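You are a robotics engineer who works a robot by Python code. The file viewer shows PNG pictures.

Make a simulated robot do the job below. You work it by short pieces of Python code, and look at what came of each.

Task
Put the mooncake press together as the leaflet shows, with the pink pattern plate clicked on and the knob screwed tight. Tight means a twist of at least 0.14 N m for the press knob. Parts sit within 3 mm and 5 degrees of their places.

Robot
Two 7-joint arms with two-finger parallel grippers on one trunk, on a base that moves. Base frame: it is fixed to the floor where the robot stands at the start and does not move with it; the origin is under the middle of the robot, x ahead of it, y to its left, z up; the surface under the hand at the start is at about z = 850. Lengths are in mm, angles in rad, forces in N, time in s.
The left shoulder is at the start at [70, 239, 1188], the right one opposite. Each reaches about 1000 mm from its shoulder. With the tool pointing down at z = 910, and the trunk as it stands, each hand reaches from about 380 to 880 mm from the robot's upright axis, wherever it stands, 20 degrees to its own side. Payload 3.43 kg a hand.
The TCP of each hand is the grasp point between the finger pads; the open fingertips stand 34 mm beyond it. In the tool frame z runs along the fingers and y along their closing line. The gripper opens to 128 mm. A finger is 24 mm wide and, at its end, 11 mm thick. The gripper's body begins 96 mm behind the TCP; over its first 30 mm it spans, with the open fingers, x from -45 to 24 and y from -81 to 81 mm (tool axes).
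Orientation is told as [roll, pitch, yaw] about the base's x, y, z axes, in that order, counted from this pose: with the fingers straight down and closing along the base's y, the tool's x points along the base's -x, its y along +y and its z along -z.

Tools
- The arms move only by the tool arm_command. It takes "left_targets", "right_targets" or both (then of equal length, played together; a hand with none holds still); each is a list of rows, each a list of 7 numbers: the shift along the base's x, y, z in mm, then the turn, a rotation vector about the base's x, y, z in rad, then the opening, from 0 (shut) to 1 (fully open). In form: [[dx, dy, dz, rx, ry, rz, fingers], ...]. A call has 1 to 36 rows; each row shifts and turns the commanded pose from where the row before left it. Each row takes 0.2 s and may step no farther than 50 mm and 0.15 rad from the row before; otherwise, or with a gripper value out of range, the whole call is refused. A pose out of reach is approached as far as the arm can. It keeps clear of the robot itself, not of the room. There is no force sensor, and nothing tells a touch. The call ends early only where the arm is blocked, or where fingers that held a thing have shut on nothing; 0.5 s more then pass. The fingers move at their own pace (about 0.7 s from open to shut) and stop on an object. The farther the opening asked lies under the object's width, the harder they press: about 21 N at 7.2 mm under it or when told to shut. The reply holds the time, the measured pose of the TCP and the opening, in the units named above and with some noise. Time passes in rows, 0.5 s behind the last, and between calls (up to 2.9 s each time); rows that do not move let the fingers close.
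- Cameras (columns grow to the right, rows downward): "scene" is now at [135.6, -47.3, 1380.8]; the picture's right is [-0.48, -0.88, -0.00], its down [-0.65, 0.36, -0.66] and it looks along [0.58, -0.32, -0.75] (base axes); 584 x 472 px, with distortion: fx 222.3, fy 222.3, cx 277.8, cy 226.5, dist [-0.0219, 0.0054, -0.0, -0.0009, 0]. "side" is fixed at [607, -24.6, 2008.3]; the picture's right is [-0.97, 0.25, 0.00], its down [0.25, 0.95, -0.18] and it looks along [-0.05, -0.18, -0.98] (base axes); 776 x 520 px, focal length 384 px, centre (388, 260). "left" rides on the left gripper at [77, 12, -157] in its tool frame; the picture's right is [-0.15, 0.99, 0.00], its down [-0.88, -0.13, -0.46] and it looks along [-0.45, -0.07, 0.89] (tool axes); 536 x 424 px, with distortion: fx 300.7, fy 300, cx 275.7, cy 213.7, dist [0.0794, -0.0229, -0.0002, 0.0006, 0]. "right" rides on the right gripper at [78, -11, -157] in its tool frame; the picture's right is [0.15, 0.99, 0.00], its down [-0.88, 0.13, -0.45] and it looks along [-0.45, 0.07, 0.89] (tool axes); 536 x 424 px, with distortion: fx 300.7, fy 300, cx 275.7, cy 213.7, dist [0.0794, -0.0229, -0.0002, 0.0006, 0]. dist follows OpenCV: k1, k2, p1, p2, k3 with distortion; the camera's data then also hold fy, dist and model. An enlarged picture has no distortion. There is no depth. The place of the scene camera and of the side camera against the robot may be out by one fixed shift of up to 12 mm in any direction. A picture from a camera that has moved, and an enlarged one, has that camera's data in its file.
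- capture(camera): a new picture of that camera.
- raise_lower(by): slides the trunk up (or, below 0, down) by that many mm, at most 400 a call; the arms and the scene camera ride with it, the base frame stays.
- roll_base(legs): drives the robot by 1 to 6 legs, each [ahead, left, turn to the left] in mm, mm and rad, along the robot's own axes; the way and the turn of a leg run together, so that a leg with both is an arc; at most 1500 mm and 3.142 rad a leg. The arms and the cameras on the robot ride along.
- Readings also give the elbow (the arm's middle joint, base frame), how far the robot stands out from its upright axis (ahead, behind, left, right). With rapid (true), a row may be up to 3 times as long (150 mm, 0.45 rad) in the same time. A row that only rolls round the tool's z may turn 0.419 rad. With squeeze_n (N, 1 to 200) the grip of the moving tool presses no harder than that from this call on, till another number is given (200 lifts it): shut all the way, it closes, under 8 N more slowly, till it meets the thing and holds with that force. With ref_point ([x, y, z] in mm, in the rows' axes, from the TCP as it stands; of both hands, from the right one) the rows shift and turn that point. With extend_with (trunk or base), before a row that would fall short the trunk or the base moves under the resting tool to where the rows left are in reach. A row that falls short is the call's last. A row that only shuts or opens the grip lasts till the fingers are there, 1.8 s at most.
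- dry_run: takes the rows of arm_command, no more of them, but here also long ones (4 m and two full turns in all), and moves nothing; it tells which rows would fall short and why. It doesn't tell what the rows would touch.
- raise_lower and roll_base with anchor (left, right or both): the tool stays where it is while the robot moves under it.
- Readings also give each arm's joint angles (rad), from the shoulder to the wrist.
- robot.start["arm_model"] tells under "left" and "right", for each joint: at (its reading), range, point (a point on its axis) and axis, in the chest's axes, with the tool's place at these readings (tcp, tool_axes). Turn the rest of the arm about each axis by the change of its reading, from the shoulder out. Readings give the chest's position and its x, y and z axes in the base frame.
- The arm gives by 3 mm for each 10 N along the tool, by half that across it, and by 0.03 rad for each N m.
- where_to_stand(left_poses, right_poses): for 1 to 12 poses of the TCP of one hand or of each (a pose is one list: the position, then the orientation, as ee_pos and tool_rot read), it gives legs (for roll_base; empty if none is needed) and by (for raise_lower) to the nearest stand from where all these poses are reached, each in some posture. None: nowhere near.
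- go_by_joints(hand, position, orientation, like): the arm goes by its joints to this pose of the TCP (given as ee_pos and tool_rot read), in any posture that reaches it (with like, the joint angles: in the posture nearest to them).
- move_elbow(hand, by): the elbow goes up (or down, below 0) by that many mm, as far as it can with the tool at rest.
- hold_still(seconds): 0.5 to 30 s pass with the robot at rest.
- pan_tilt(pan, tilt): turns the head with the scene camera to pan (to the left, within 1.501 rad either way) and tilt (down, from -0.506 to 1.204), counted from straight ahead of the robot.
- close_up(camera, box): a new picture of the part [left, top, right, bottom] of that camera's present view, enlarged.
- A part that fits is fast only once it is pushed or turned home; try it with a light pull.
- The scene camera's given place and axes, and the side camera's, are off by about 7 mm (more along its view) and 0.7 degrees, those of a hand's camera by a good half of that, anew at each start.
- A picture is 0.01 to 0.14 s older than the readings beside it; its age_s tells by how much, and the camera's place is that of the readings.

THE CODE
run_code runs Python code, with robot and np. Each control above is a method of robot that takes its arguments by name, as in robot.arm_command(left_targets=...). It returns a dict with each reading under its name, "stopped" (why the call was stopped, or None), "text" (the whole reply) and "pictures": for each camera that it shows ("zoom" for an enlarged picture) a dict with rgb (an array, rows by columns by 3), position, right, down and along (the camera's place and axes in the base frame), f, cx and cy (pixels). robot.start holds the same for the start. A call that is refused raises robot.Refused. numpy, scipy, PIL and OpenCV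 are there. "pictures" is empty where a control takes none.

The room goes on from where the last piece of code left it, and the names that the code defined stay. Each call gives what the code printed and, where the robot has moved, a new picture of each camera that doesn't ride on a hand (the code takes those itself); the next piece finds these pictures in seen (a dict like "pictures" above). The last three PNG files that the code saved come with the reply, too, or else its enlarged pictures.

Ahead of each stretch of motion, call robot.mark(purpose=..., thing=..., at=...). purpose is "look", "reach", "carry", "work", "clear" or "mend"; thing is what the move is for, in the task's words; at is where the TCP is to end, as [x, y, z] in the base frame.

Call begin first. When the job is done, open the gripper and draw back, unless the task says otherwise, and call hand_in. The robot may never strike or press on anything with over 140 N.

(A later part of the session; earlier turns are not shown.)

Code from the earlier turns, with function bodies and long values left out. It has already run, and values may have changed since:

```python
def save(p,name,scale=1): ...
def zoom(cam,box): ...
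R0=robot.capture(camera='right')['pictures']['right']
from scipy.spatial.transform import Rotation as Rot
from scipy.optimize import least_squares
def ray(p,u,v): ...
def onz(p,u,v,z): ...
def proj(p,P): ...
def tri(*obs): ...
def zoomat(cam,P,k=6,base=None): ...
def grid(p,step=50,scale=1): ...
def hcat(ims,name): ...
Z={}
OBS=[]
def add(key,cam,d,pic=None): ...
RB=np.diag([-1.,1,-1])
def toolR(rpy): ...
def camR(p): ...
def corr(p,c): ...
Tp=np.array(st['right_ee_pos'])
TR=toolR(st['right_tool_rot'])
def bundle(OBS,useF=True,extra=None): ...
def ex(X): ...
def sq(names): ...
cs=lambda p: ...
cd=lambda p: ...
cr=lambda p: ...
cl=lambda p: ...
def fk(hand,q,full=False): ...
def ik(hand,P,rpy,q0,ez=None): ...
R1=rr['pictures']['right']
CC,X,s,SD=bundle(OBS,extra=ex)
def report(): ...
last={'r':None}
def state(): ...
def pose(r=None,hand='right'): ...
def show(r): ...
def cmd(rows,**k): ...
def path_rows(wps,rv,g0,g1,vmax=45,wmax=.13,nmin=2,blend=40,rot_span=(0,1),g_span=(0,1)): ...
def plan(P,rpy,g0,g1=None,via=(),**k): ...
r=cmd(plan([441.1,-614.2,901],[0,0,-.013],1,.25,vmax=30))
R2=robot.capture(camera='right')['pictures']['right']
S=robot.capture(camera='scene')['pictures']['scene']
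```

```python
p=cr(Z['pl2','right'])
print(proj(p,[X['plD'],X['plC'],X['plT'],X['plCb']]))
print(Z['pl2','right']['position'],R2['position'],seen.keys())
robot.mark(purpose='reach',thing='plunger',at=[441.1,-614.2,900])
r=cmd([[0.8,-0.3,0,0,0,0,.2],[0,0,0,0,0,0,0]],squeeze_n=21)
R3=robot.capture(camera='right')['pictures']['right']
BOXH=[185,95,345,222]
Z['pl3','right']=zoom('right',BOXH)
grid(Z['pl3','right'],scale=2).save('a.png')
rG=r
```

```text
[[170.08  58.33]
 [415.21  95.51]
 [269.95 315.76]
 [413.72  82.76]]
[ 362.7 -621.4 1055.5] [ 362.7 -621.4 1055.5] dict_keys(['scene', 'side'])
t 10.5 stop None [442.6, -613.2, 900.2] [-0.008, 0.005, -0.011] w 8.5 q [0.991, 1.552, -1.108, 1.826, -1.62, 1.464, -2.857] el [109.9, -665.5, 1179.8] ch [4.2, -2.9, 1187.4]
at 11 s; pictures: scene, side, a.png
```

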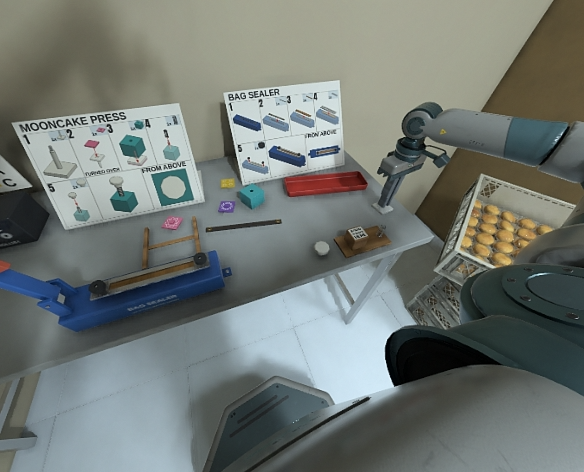

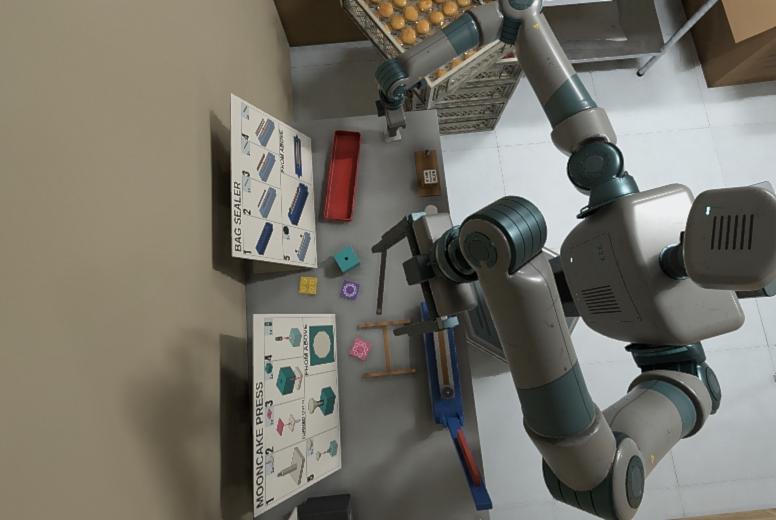

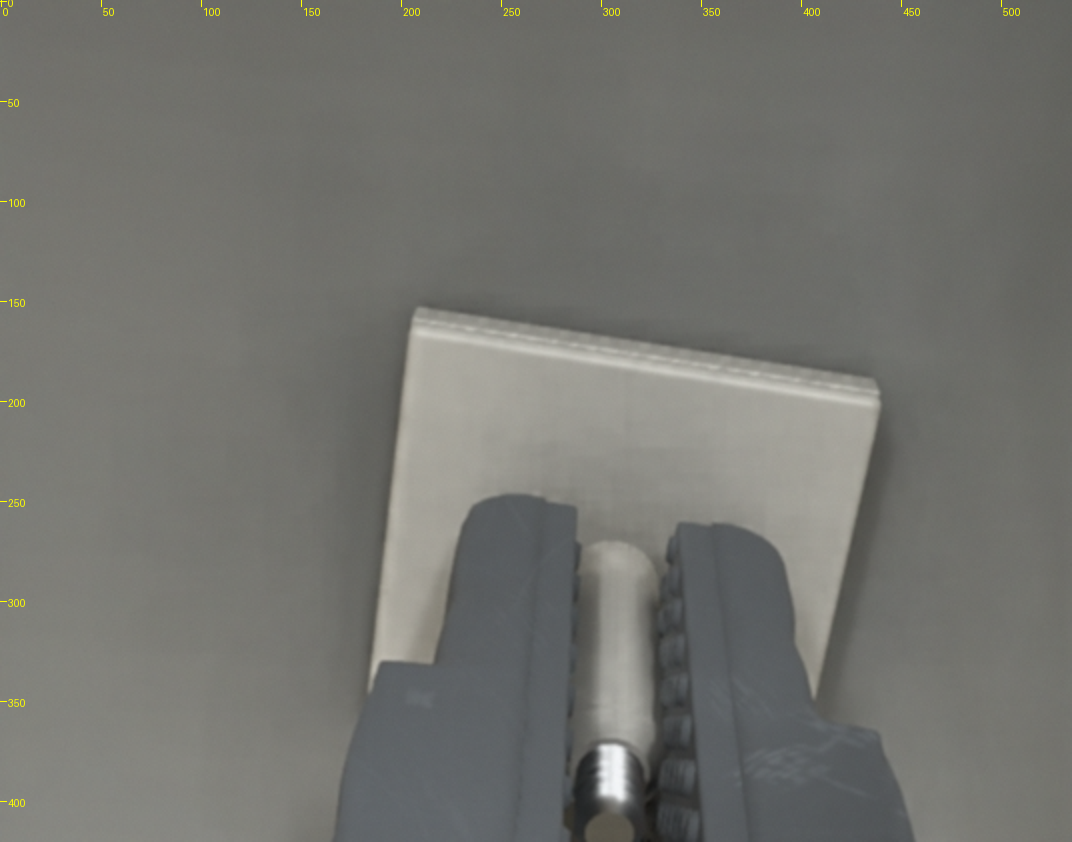

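```python
CT_p=TR.T@(R0['position']-Tp);CT_R=TR.T@camR(R0)
def toolfrom(p):
    R=camR(p)@CT_R.T;return np.array(p['position'])-R@CT_p,R
def rpy(R): return Rot.from_matrix(R@RB).as_euler('xyz')
def pp(p):
    P,R=toolfrom(p);return P,(rpy(R)*1000).round(1)
for nm,p in (('R0',R0),('R1',R1),('pl1',Z['pl1','right']),('st1',Z['st1','right']),('R2',R2),('pl2',Z['pl2','right']),('R3',R3),('pl3',Z['pl3','right'])): print(nm,*pp(p),p['age_s'])
for i in range(4):
    rr=robot.capture(camera='right');p=rr['pictures']['right'];print(*pp(p),[k for k in rr])
Z['pl4','right']=zoom('right',BOXH);print(*pp(Z['pl4','right']))
r=robot.dry_run(right_targets=[[0,0,1,0,0,0,0]]);print(r.keys())
grid(Z['pl4','right'],scale=2).save('a.png')
```

```text
R0 [ 400.1 -452.  1195.3] [ 3.  1. -1.] 0.039
R1 [ 441.02 -616.16  989.55] [  6.2  -0.4 -18.5] 0.026
pl1 [ 441.02 -616.16  989.55] [  6.2  -0.4 -18.5] 0.026
st1 [ 441.02 -616.16  989.55] [  6.2  -0.4 -18.5] 0.026
R2 [ 440.31 -610.99  898.34] [ 0.5  1.4 -8.7] 0.045
pl2 [ 440.31 -610.99  898.34] [ 0.5  1.4 -8.7] 0.045
R3 [ 442.62 -613.62  899.88] [ -4.9   6.6 -11.1] 0.045
pl3 [ 442.62 -613.62  899.88] [ -4.9   6.6 -11.1] 0.045
[ 442.62 -613.62  899.88] [ -4.9   6.6 -11.1] ['stopped', 'text', 'taken', 'pictures']
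[ 442.62 -613.62  899.88] [ -4.9   6.6 -11.1] ['stopped', 'text', 'taken', 'pictures']
[ 442.62 -613.62  899.88] [ -4.9   6.6 -11.1] ['stopped', 'text', 'taken', 'pictures']
[ 442.62 -613.62  899.88] [ -4.9   6.6 -11.1] ['stopped', 'text', 'taken', 'pictures']
[ 442.62 -613.62  899.88] [ -4.9   6.6 -11.1]
dict_keys(['stopped', 'text', 'every row is in reach', 'pictures'])
at 11 s; pictures: scene, side, a.png
```

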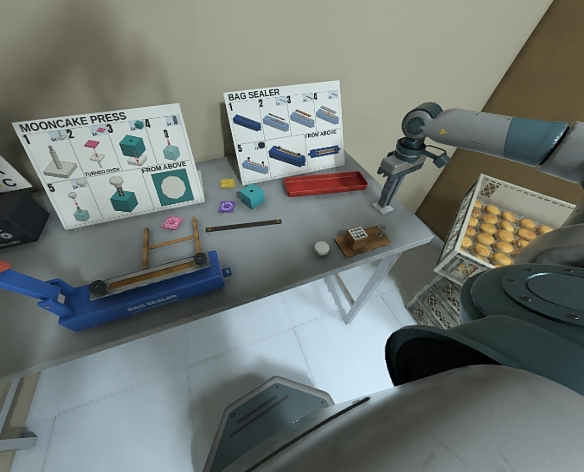

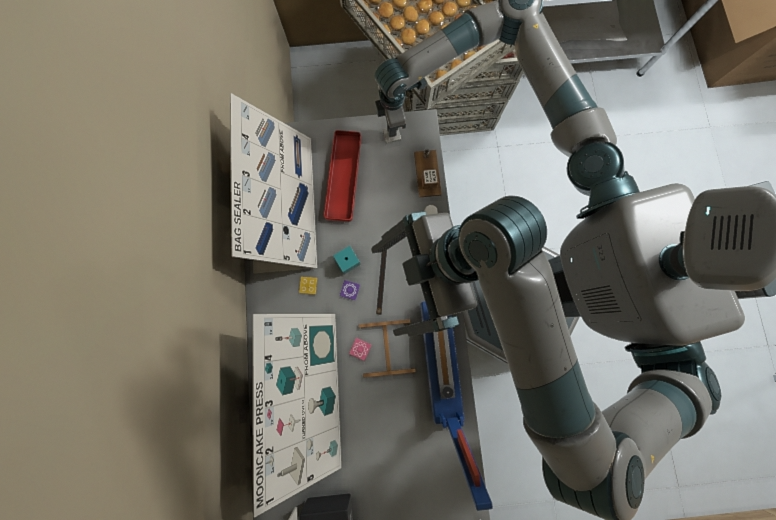

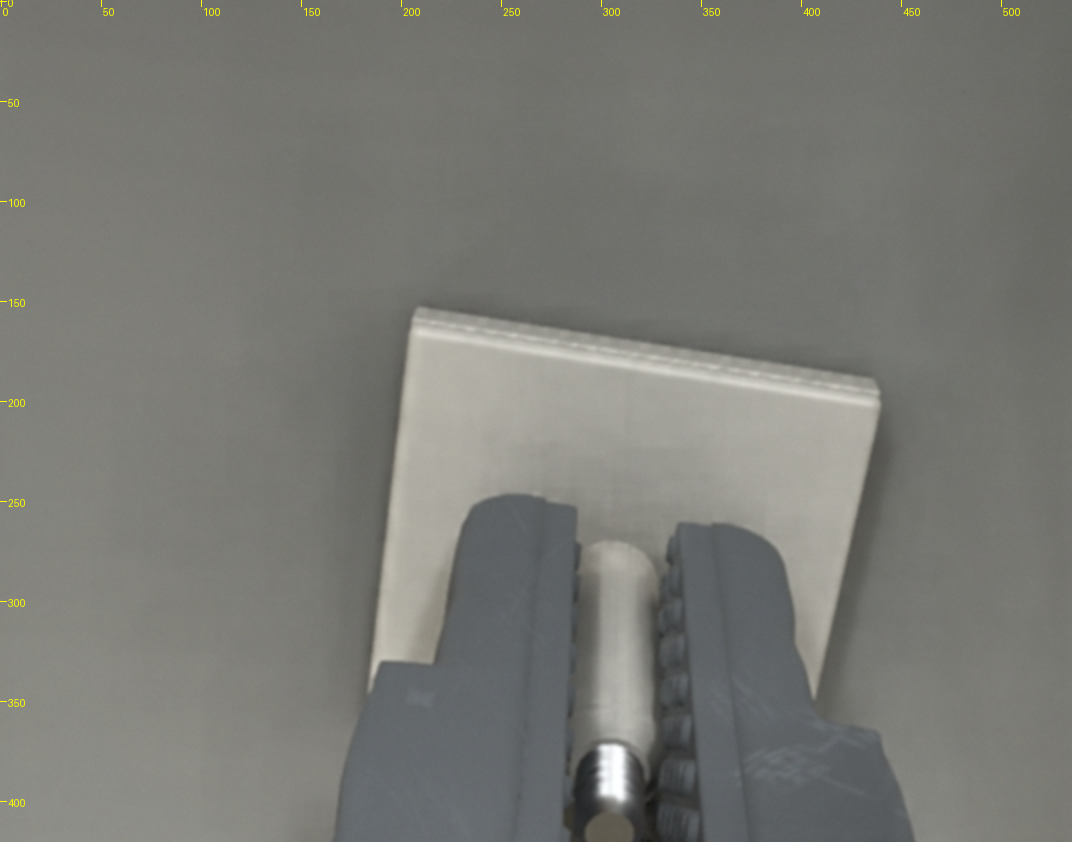

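```python
def intool(p):
    q=dict(p);q['position']=CT_p.copy();q['right'],q['down'],q['along']=CT_R[:,0],CT_R[:,1],CT_R[:,2];return cr(q)
t3=intool(Z['pl3','right'])
for uv,z in (((205.5,166),46.7),((439.5,202),46.7),((184,340),46.7),((406,347),46.7),((208.5,152.5),52.7),((437.5,189),52.7)): print(onz(t3,*uv,z))
CMD={'p':np.array([442.2,-614.1,901.]),'R':toolR([-.005,.003,-.012]),'g':0}
def cmd(rows,**k):
    r=robot.arm_command(right_targets=[[float(x) for x in w] for w in rows],**k);last['r']=r;show(r)
    for w in rows:
        CMD['p']=CMD['p']+np.array(w[:3]);CMD['R']=Rot.from_rotvec(w[3:6]).as_matrix()@CMD['R'];CMD['g']=w[6]
    print('  cmd',CMD['p'],(rpy(CMD['R'])*1000).round(1))
    if r['stopped'] or 'short' in r['text']: print(r['text'])
    return r
def plan(P,rp,g1=None,via=(),settle=0,**k):
    Rt=toolR(rp) if np.ndim(rp)==1 else rp
    rv=Rot.from_matrix(Rt@CMD['R'].T).as_rotvec();g1=CMD['g'] if g1 is None else g1
    return path_rows([CMD['p']]+list(via)+[P],rv,CMD['g'],g1,**k)+[[0,0,0,0,0,0,g1]]*settle
rows=plan([705.5,11,960],[0,0,np.radians(-38.6)],via=[[443,-613,985],[680,-48,985]],vmax=48,blend=50,rot_span=(.1,.95),settle=2)
print(len(rows),robot.dry_run(right_targets=[[float(x) for x in w] for w in rows])['text'])
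robot.mark(purpose='carry',thing='plunger to the pink pattern plate',at=[705.5,11,905])
r=cmd(rows)
R4=robot.capture(camera='right')['pictures']['right'];print(*pp(R4))
Z['pk1','right']=zoom('right',BOXH)
hcat([grid(R4,scale=1.5),grid(Z['pk1','right'],scale=2)],'a.png')
```

```text
[ 23.11 -24.27  46.7 ]
[23.13 24.7  46.7 ]
[-16.46 -24.73  46.7 ]
[-10.47  24.43  46.7 ]
[ 24.42 -24.33  52.7 ]
[24.21 24.74 52.7 ]
26 every row is in reach
t 16.6 stop None [705.5, 9.6, 959.3] [0.004, -0.001, -0.675] w 8.5 q [1.52, 0.124, -1.435, 1.162, -1.676, 1.665, -1.438] el [497.6, -260.6, 1169.8] ch [5.2, -0.5, 1185.9]
  cmd [705.5  11.  960. ] [   0.     0.  -673.7]
[706.19  11.29 960.21] [   7.5   -2.3 -675.1]
at 17 s; pictures: scene, side, a.png
```

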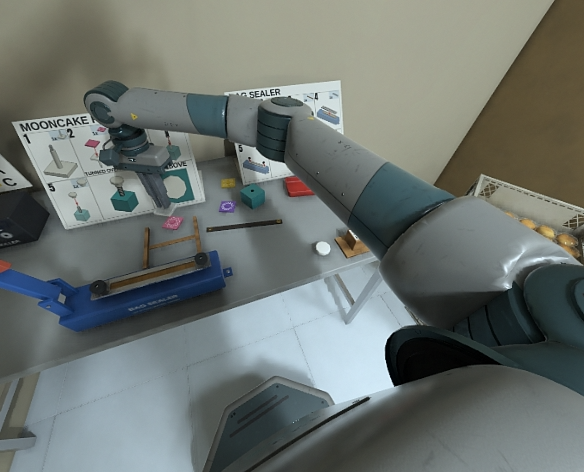

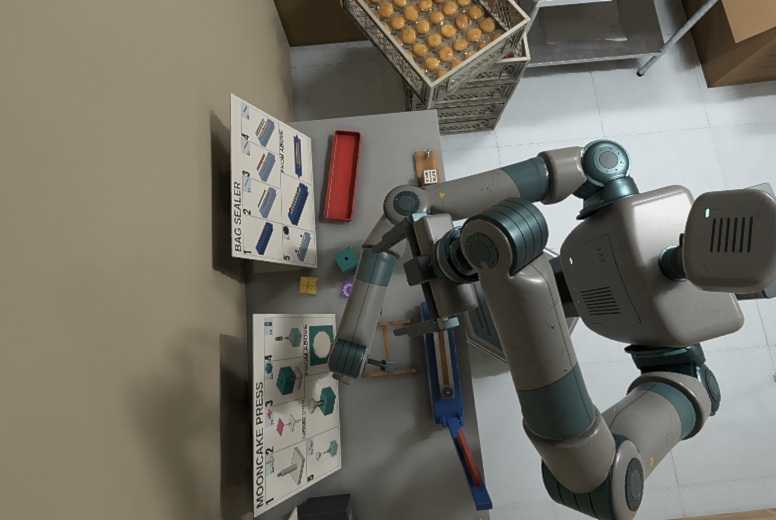

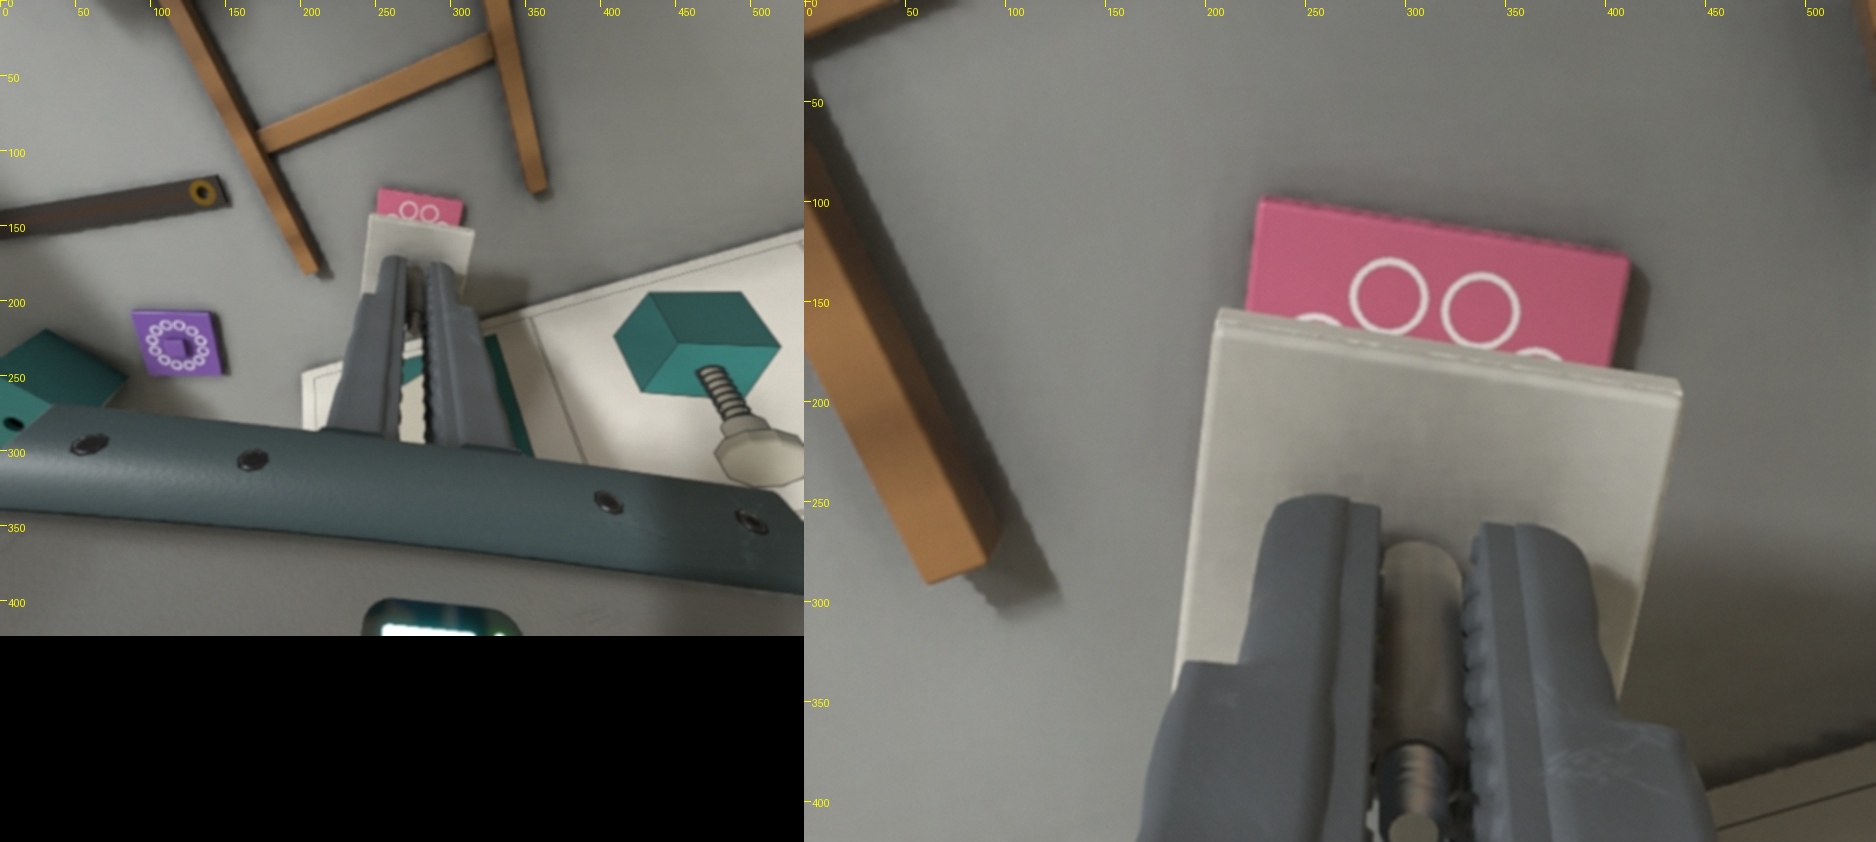

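```python
from scipy.ndimage import map_coordinates,gaussian_filter
def edge(p,a,b,w=4,chan=None,n=40,sign=0):
    im=np.asarray(p['rgb'],float);g=im.mean(2) if chan is None else im@np.array(chan,float)
    g=gaussian_filter(g,.8);a=np.array(a,float);b=np.array(b,float);d=(b-a)/np.linalg.norm(b-a);nn=np.array([-d[1],d[0]]);ts=np.arange(-w,w+.01,.1);out=[]
    for t in np.linspace(0,1,n):
        c=a+(b-a)*t;pr=np.mean([map_coordinates(g,[(c+k*d)[1]+ts*nn[1],(c+k*d)[0]+ts*nn[0]],order=3,prefilter=False) for k in(-1,0,1)],0)
        gr=np.gradient(pr);gr=np.abs(gr) if sign==0 else gr*sign;out.append(ts[np.argmax(gr)])
    t=np.linspace(0,1,n);out=np.array(out);k=least_squares(lambda x:x[0]+x[1]*t-out,[np.median(out),0],loss='cauchy',f_scale=.4).x
    return a+nn*k[0],b+nn*(k[0]+k[1]),float(np.median(np.abs(k[0]+k[1]*t-out)))
def edgez(p,pc,a,b,z,**k):
    A,B,e=edge(p,a,b,**k);A3,B3=onz(pc,*A,z),onz(pc,*B,z);d=B3-A3
    ang=(np.degrees(np.arctan2(d[1],d[0]))+45)%90-45
    print('  px',A.round(1),B.round(1),'e %.2f'%e,A3[:2],B3[:2],'mid',((A3+B3)/2)[:2],'ang %.2f'%ang);return A3,B3
p=Z['pk1','right'];t=intool(p)
print('plunger');edgez(p,t,(215,154),(430,188),52.7,w=3);edgez(p,t,(204,175),(186,330),46.7);edgez(p,t,(437,210),(409,335),46.7)
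print('pink');zz=959.8-852.3;RG=(1,-1,0)
edgez(p,t,(235,98),(405,127),zz+5,chan=RG);edgez(p,t,(226,108),(220,150),zz,chan=RG);edgez(p,t,(412,138),(403,178),zz,chan=RG)
S=robot.capture(camera='scene')['pictures']['scene']
Z['pk1','scene']=zoomat('scene',[705,11,885],k=8,base=cs(S))
Z['pk1b','right']=zoom('right',[0,105,200,305])
hcat([grid(Z['pk1','scene'],scale=1.5),grid(Z['pk1b','right'],scale=2)],'a.png')
print(proj(cr(Z['pk1b','right']),[X['e2'],X['puC'],X['hH'],X['hB']]))
```

```text
plunger
  px [215.  153.8] [430.  187.8] e 0.24 [ 24.37 -22.94] [24.21 23.11] mid [24.29  0.09] ang 0.20
  px [202.8 174.9] [185.1 329.9] e 0.04 [ 21.2  -24.62] [-13.98 -24.73] mid [  3.61 -24.68] ang 0.19
  px [435.2 209.6] [411.  335.5] e 0.48 [21.4  24.16] [-7.54 24.97] mid [ 6.93 24.56] ang -1.61
pink
  px [235.  98.] [405.3 125.5] e 0.17 [ 24.42 -22.62] [24.31 22.97] mid [24.36  0.18] ang 0.14
  px [225.6 107.9] [220.5 150.1] e 0.05 [ 22.54 -24.52] [ 11.49 -24.54] mid [ 17.02 -24.53] ang 0.11
  px [411.5 137.9] [403.1 178. ] e 0.05 [22.4  24.57] [11.6  24.52] mid [17.   24.55] ang 0.27
[[269.17  48.89]
 [228.47 265.96]
 [ 20.14 368.86]
 [111.87 366.33]]
at 17 s; pictures: a.png
```

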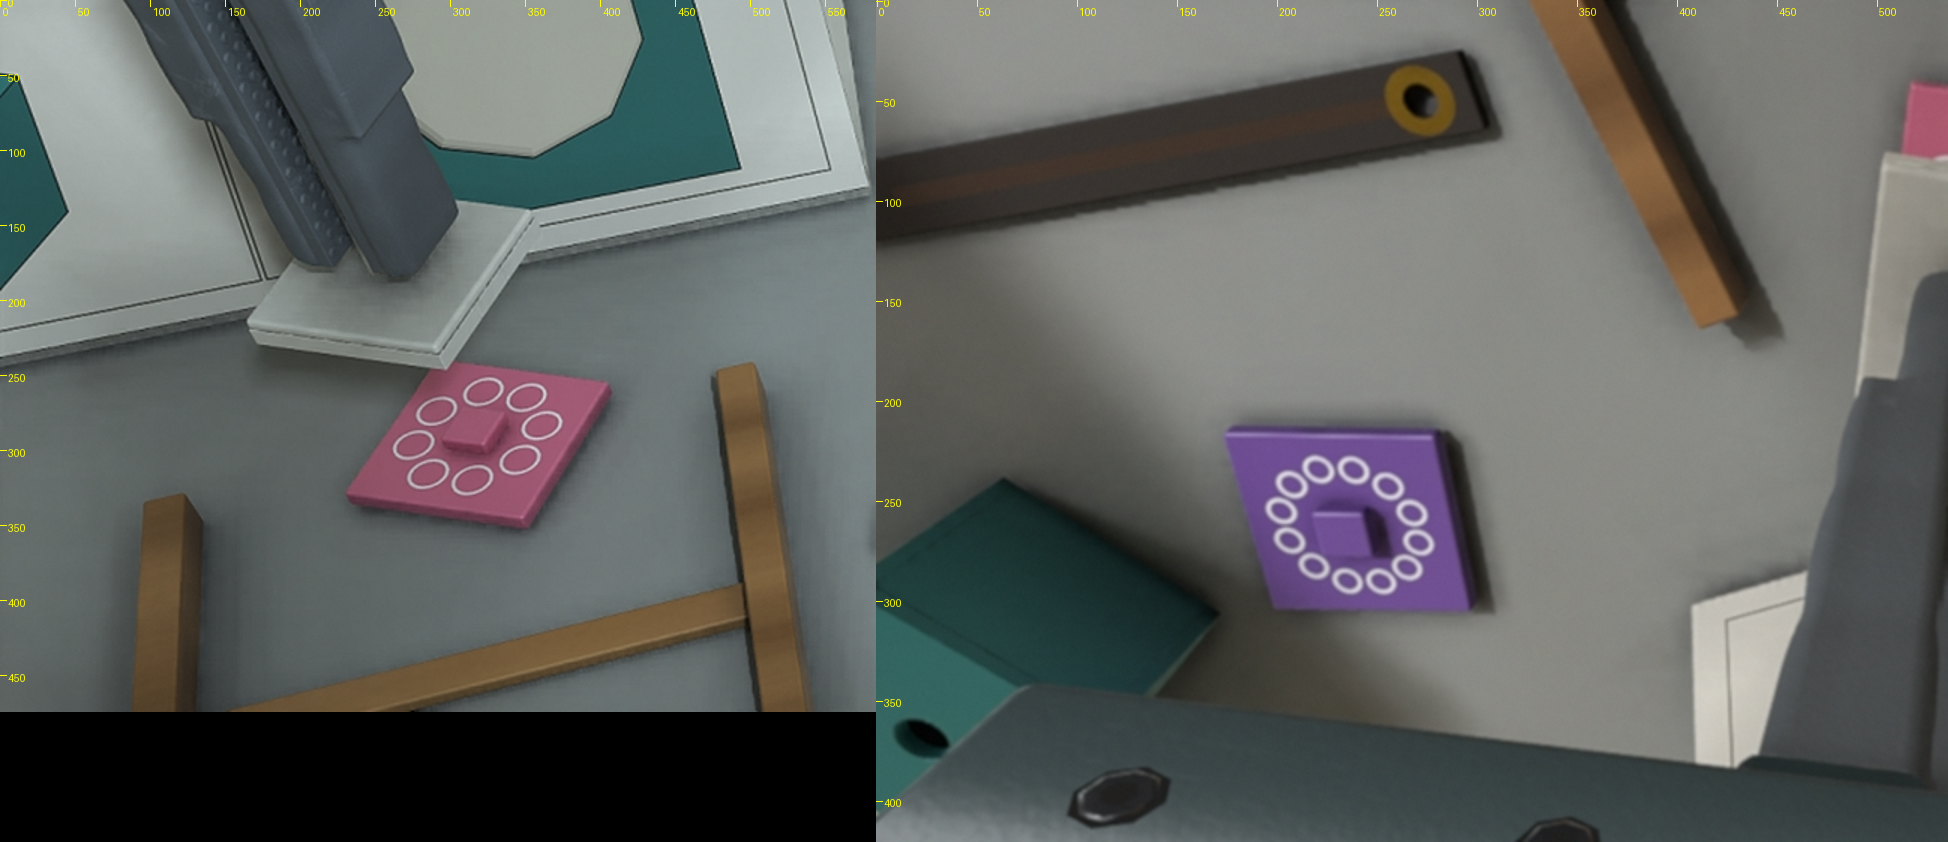

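```python
r=cmd(plan([705.6,11.2,914],[0,0,np.radians(-38.6)],vmax=18,settle=1))
p=Z['pk2','right']=zoom('right',BOXH);print(*pp(p))
S=robot.capture(camera='scene')['pictures']['scene']
Z['pk2','scene']=zoomat('scene',[705,11,865],k=10,base=cs(S))
hcat([grid(Z['pk2','scene'],scale=1.4),grid(p,scale=2)],'a.png')
```

```text
t 18.0 stop None [703.3, 11.0, 914.8] [0.002, -0.001, -0.675] w 8.5 q [1.463, 0.126, -1.464, 1.168, -1.712, 1.611, -1.436] el [494.8, -261.8, 1140.6] ch [5.1, -0.5, 1185.9]
  cmd [705.6  11.2 914. ] [   0.     0.  -673.7]
[703.07  11.99 913.66] [   6.4   -1.8 -673.9]
at 18 s; pictures: scene, side, a.png
```

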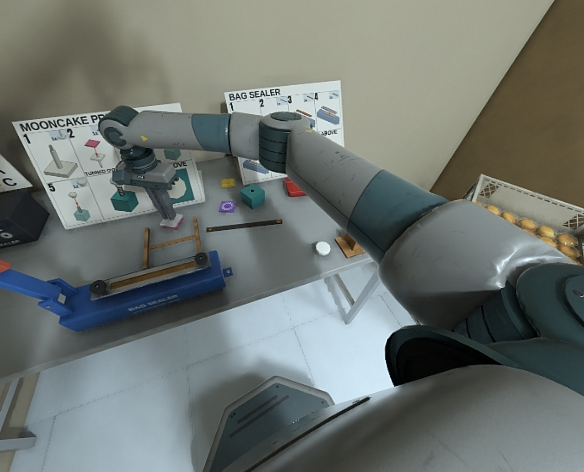

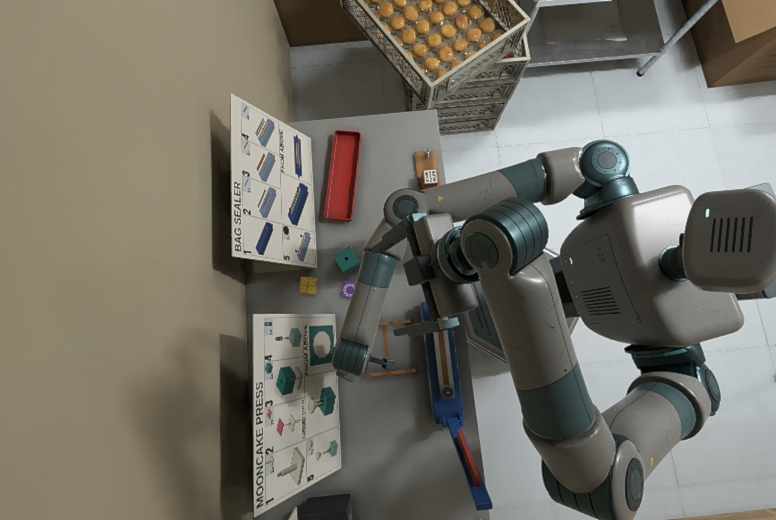

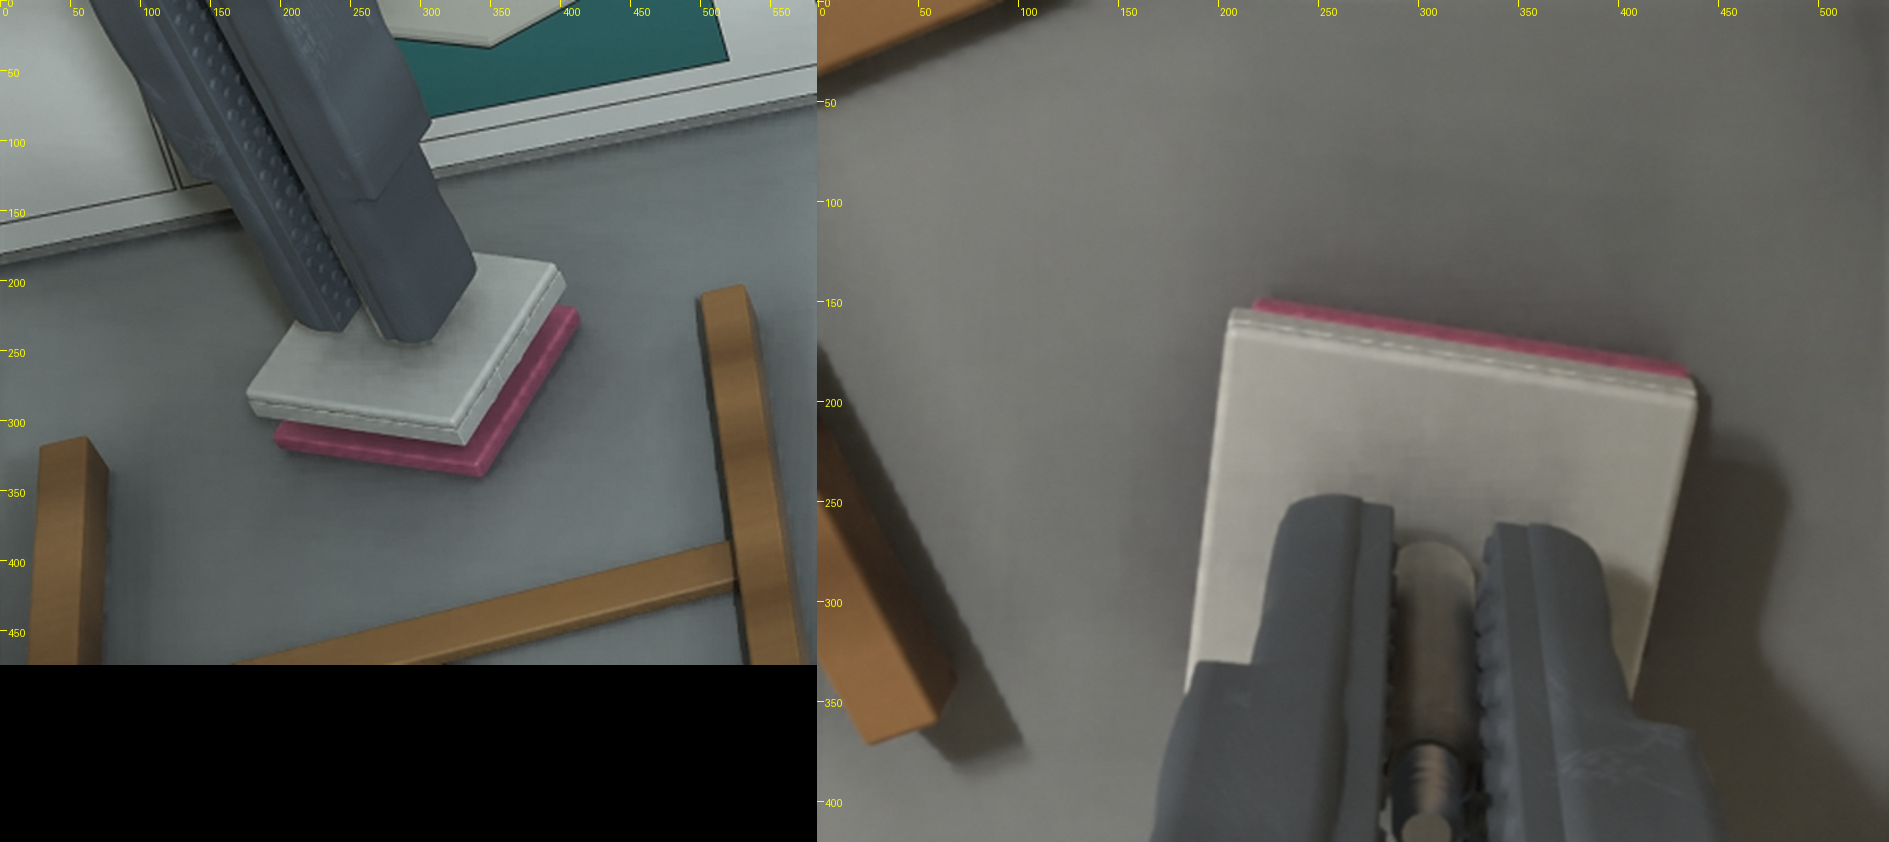

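```python
p=zoom('right',[235,120,325,191]);print(*pp(p));t=intool(p)
Z['pk3','scene']=zoomat('scene',[705,11,860],k=16,base=cs(S))
hcat([grid(Z['pk3','scene'],scale=1.5),grid(p,scale=2)],'a.png')
p2=Z['pk2','right'];t2=intool(p2)
edgez(p2,t2,(225,149),(430,182),66.8,chan=RG,w=3,sign=1)
print(onz(t2,217.5,152,62),onz(t2,435,186,62))
q=cs(Z['pk2','scene'])
for a,b in (((332.5,318),(345,340.5)),((183,296),(199,319)),((404,204),(414,229))):
    print(onz(q,*b,847.3)-onz(q,*a,861.3))
```

```text
[703.07  11.99 913.66] [   6.4   -1.8 -673.9]
  px [225.  148.8] [430.2 180.9] e 0.08 [ 22.2  -21.62] [22.14 25.15] mid [22.17  1.77] ang 0.07
[ 22.45 -22.95  62.  ] [22.4  25.66 62.  ]
[  3.45   0.21 -14.  ]
[  3.2  -0.  -14. ]
[  2.88   0.56 -14.  ]
at 18 s; pictures: a.png
```

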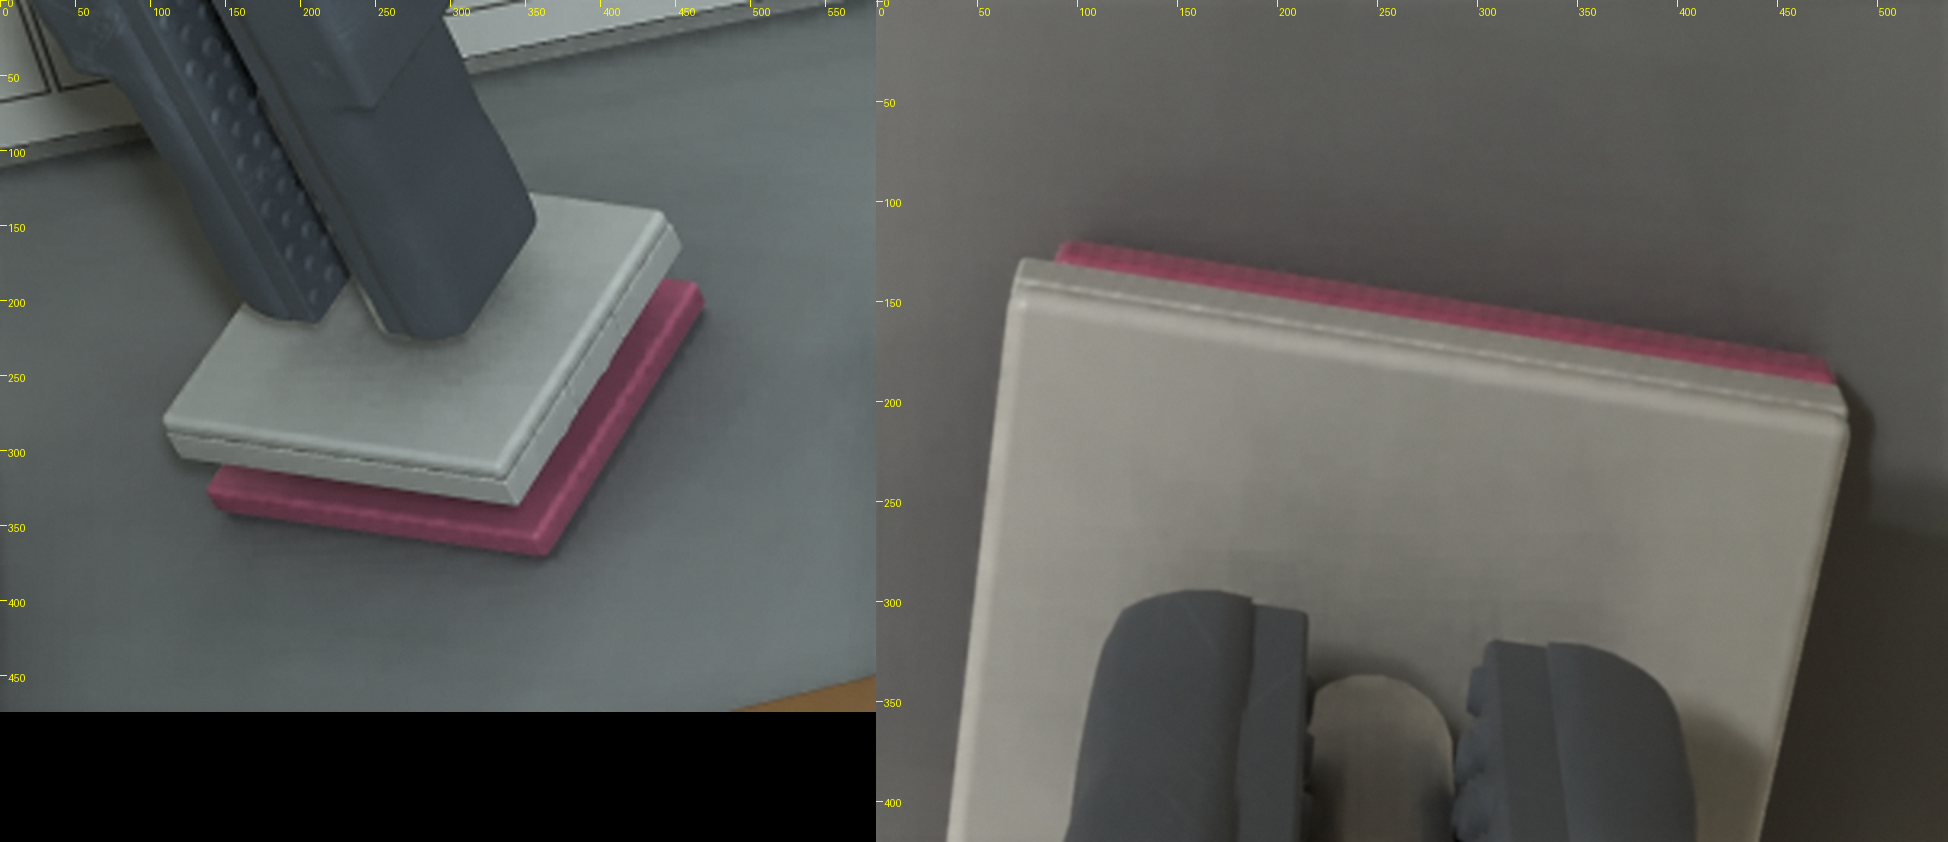

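```python
r=cmd([[1.3,-.1,-1,0,0,0,0],[1.2,-.1,-1.5,0,0,0,0],[0,0,0,0,0,0,0]])
BOXE=[235,120,325,191]
def lookpk(zt):
    p=zoom('right',BOXE);print(*pp(p));t=intool(p)
    S=robot.capture(camera='scene')['pictures']['scene']
    s_=zoomat('scene',[705,11,zt-54],k=16,base=cs(S))
    hcat([grid(s_,scale=1.5),grid(p,scale=2)],'a.png');return p,t,s_
p,t,s_=lookpk(914)
```

```text
t 19.0 stop None [707.9, 10.1, 911.9] [0.004, -0.001, -0.675] w 8.5 q [1.461, 0.12, -1.466, 1.147, -1.714, 1.606, -1.45] el [495.3, -259.4, 1142.8] ch [5.2, -0.4, 1185.9]
  cmd [708.1  11.  911.5] [   0.     0.  -673.7]
[707.81  11.09 911.25] [   7.3   -1.6 -674.3]
at 19 s; pictures: scene, side, a.png
```

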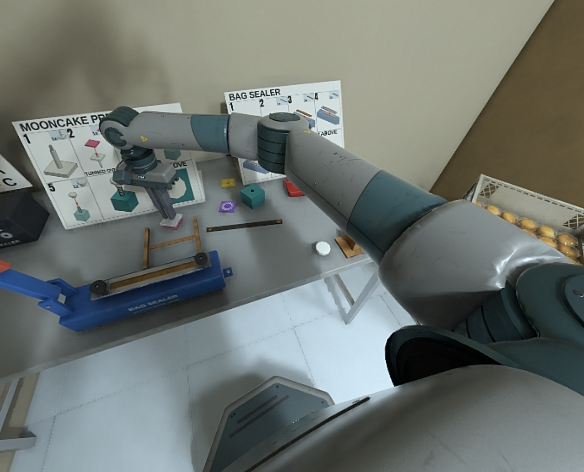

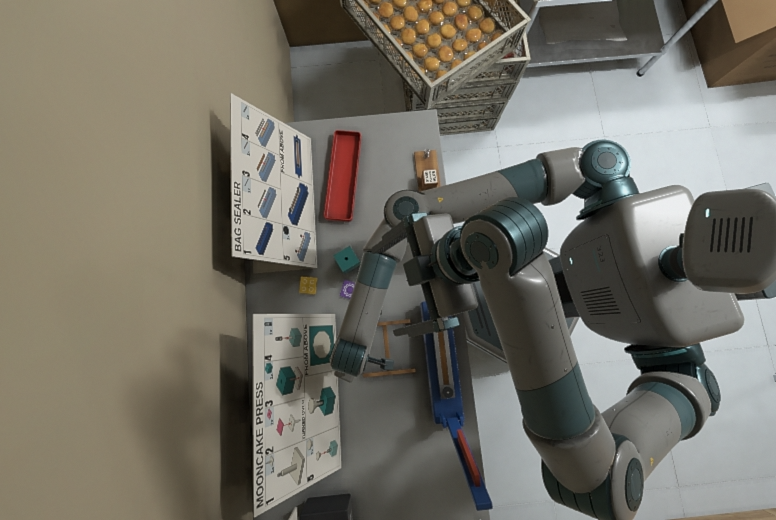

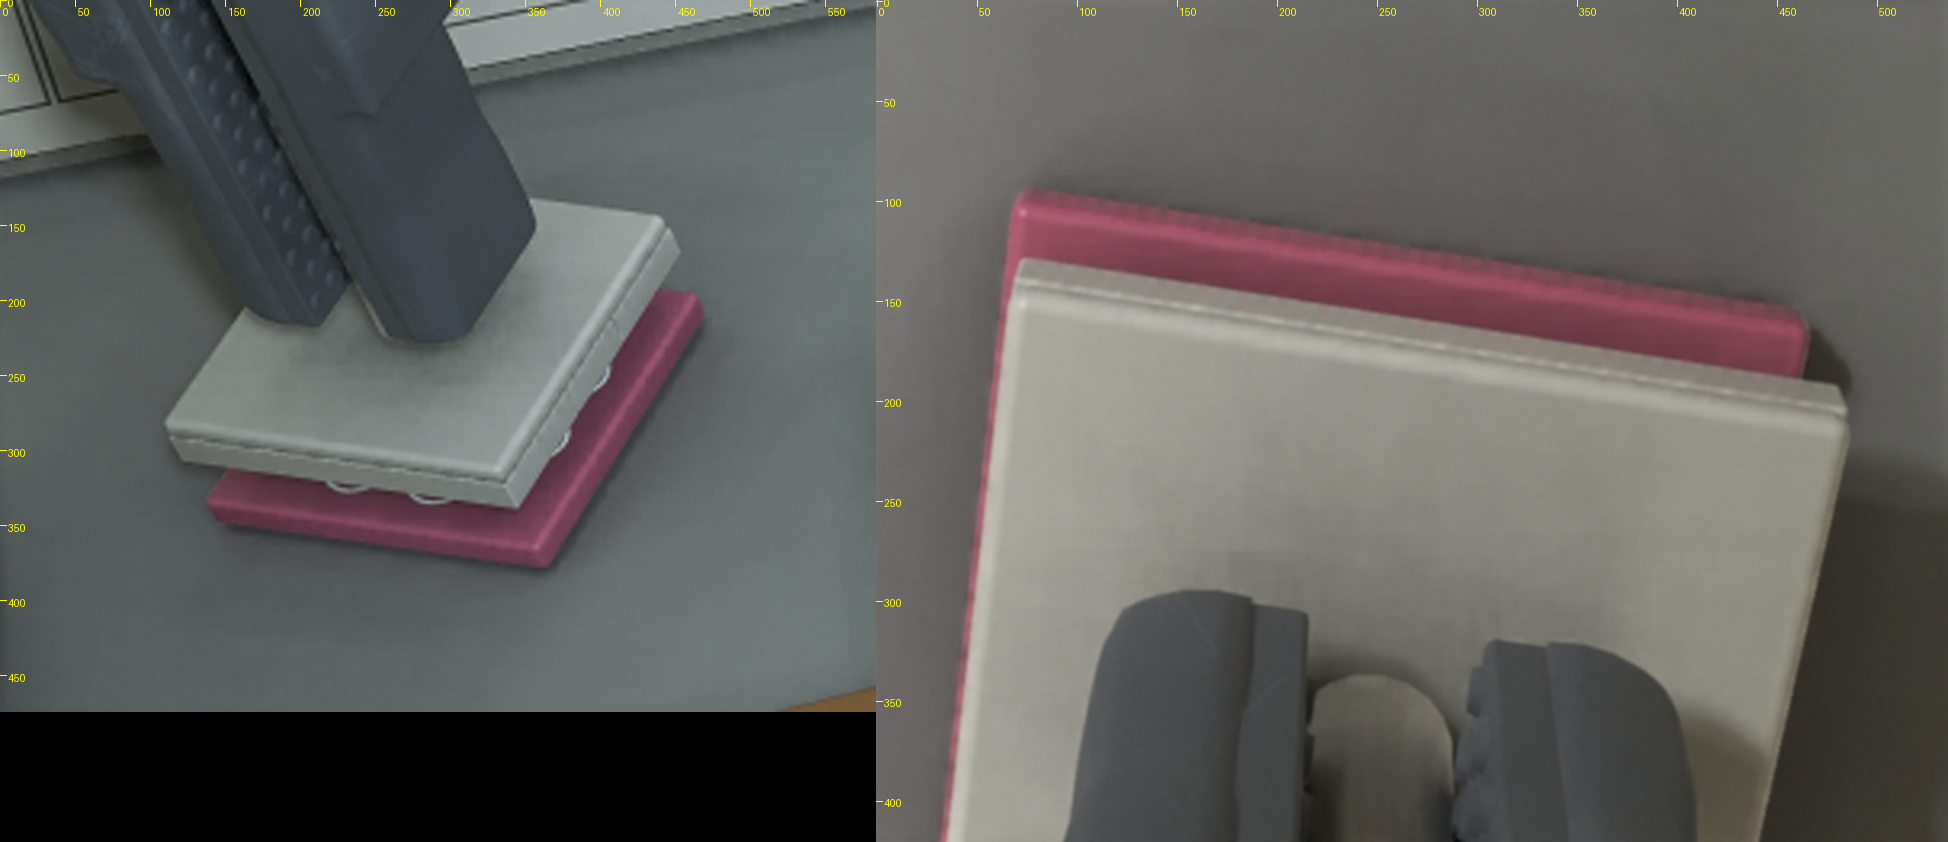

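```python
def measpk(p,t,zt,near,left,right):
    print('plunger');edgez(p,t,(85,130),(470,190),52.7,w=3,chan=RG)
    print('pink');A,B=edgez(p,t,*near,zt-847.3,chan=RG,w=6,sign=1)
    out=[]
    for e in (left,right):
        if e is not None: a,b=edgez(p,t,*e,zt-852,chan=RG,w=5,n=10);out.append((a[1]+b[1])/2)
    return (A[0]+B[0])/2-24.3,out
dx,ys=measpk(p,t,911.5,((85,95),(450,154)),((67,108),(64,130)),((466,168),(463,183)))
dy=np.mean(ys)+0.05;d=CMD['R']@[dx,dy,0];print(dx,dy,d)
if np.linalg.norm(d)<3.5:
    r=cmd([[d[0]/2,d[1]/2,-.4,0,0,0,0]]*2+[[0,0,0,0,0,0,0]]*3)
    p,t,s_=lookpk(914)
```

```text
plunger
  px [ 85. 130.] [470. 190.] e 0.20 [ 24.23 -22.96] [24.2  23.28] mid [24.21  0.16] ang 0.05
pink
  px [85.1 94.7] [450.3 152.3] e 0.04 [ 25.6  -24.06] [25.53 21.75] mid [25.57 -1.15] ang 0.08
  px [ 67.3 108. ] [ 64.7 130.1] e 0.03 [ 24.79 -25.74] [ 22.09 -25.76] mid [ 23.44 -25.75] ang 0.42
  px [466. 168.] [463. 183.] e 0.05 [25.05 23.35] [23.17 23.37] mid [24.11 23.36] ang -0.82
1.268013864426532 -1.1456036284321456 [-1.71 -0.1   0.  ]
t 20.1 stop None [706.0, 11.0, 912.4] [0.002, -0.001, -0.675] w 8.5 q [1.461, 0.124, -1.466, 1.157, -1.714, 1.606, -1.443] el [497.0, -261.4, 1142.5] ch [5.2, -0.4, 1185.9]
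  cmd [706.39  10.9  910.7 ] [   0.     0.  -673.7]
[705.84   9.94 911.33] [   5.6   -2.9 -676. ]
at 20 s; pictures: scene, side, a.png
```

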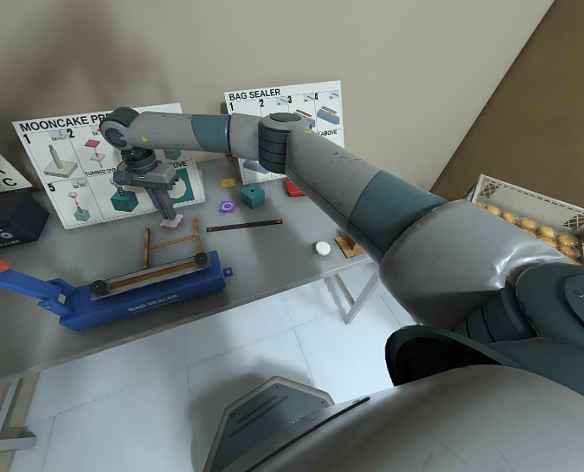

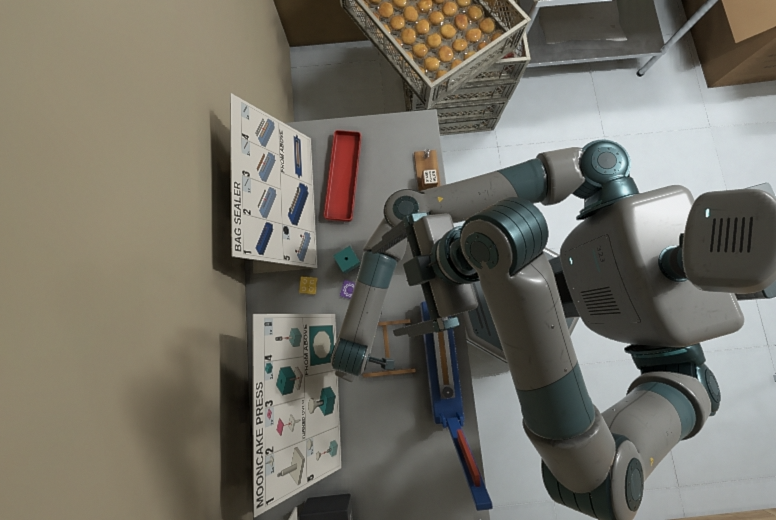

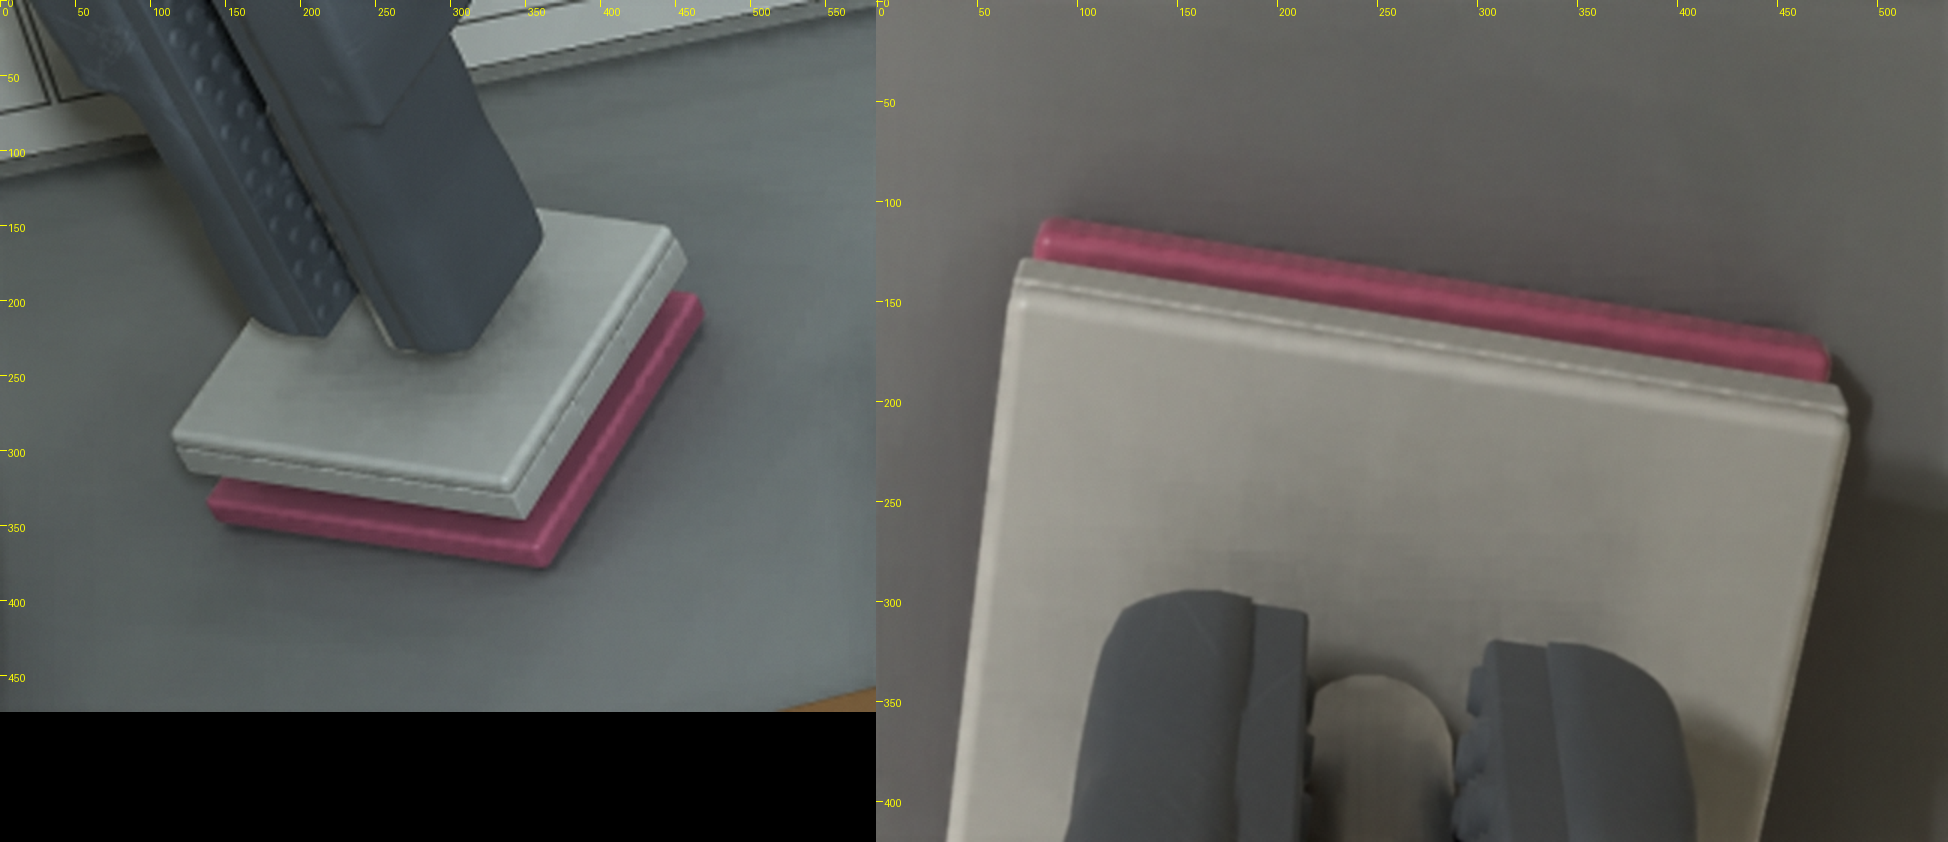

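```python
dx,ys=measpk(p,t,911.3,((95,110),(460,167)),((80,118),(79,127)),((477,178),(476,187)))
dy=np.mean(ys)+0.05;d=CMD['R']@[dx,dy,0];print(dx,dy,d)
if np.linalg.norm(d)<.7:
    robot.mark(purpose='work',thing='click the pink pattern plate onto the plunger',at=[706.4,10.9,904])
    r=cmd([[0,0,-1.2,0,0,0,0]]*8+[[0,0,0,0,0,0,0]]*1)
    p,t,s_=lookpk(914)
```

```text
plunger
  px [ 85. 130.] [470. 190.] e 0.20 [ 24.23 -22.96] [24.2  23.28] mid [24.21  0.16] ang 0.05
pink
  px [ 95.2 108.7] [460.2 165.9] e 0.04 [ 24.13 -22.62] [24.09 23.3 ] mid [24.11  0.34] ang 0.05
  px [ 79.7 118. ] [ 78.1 126.9] e 0.08 [ 23.89 -24.11] [ 22.78 -24.18] mid [ 23.33 -24.15] ang 3.64
  px [476.  177.9] [475.7 187. ] e 0.20 [24.09 24.78] [22.98 24.99] mid [23.53 24.88] ang -10.66
-0.1880304603014693 0.41819992503958864 [ 0.41  0.21 -0.  ]
t 22.0 stop None [705.3, 9.9, 906.2] [0.002, 0.001, -0.675] w 8.5 q [1.452, 0.12, -1.47, 1.147, -1.717, 1.597, -1.452] el [497.3, -257.7, 1137.5] ch [5.1, -0.9, 1186.2]
  cmd [706.39  10.9  901.1 ] [   0.     0.  -673.7]
[706.08   9.47 906.14] [   5.    -0.5 -673.6]
at 22 s; pictures: scene, side, a.png
```

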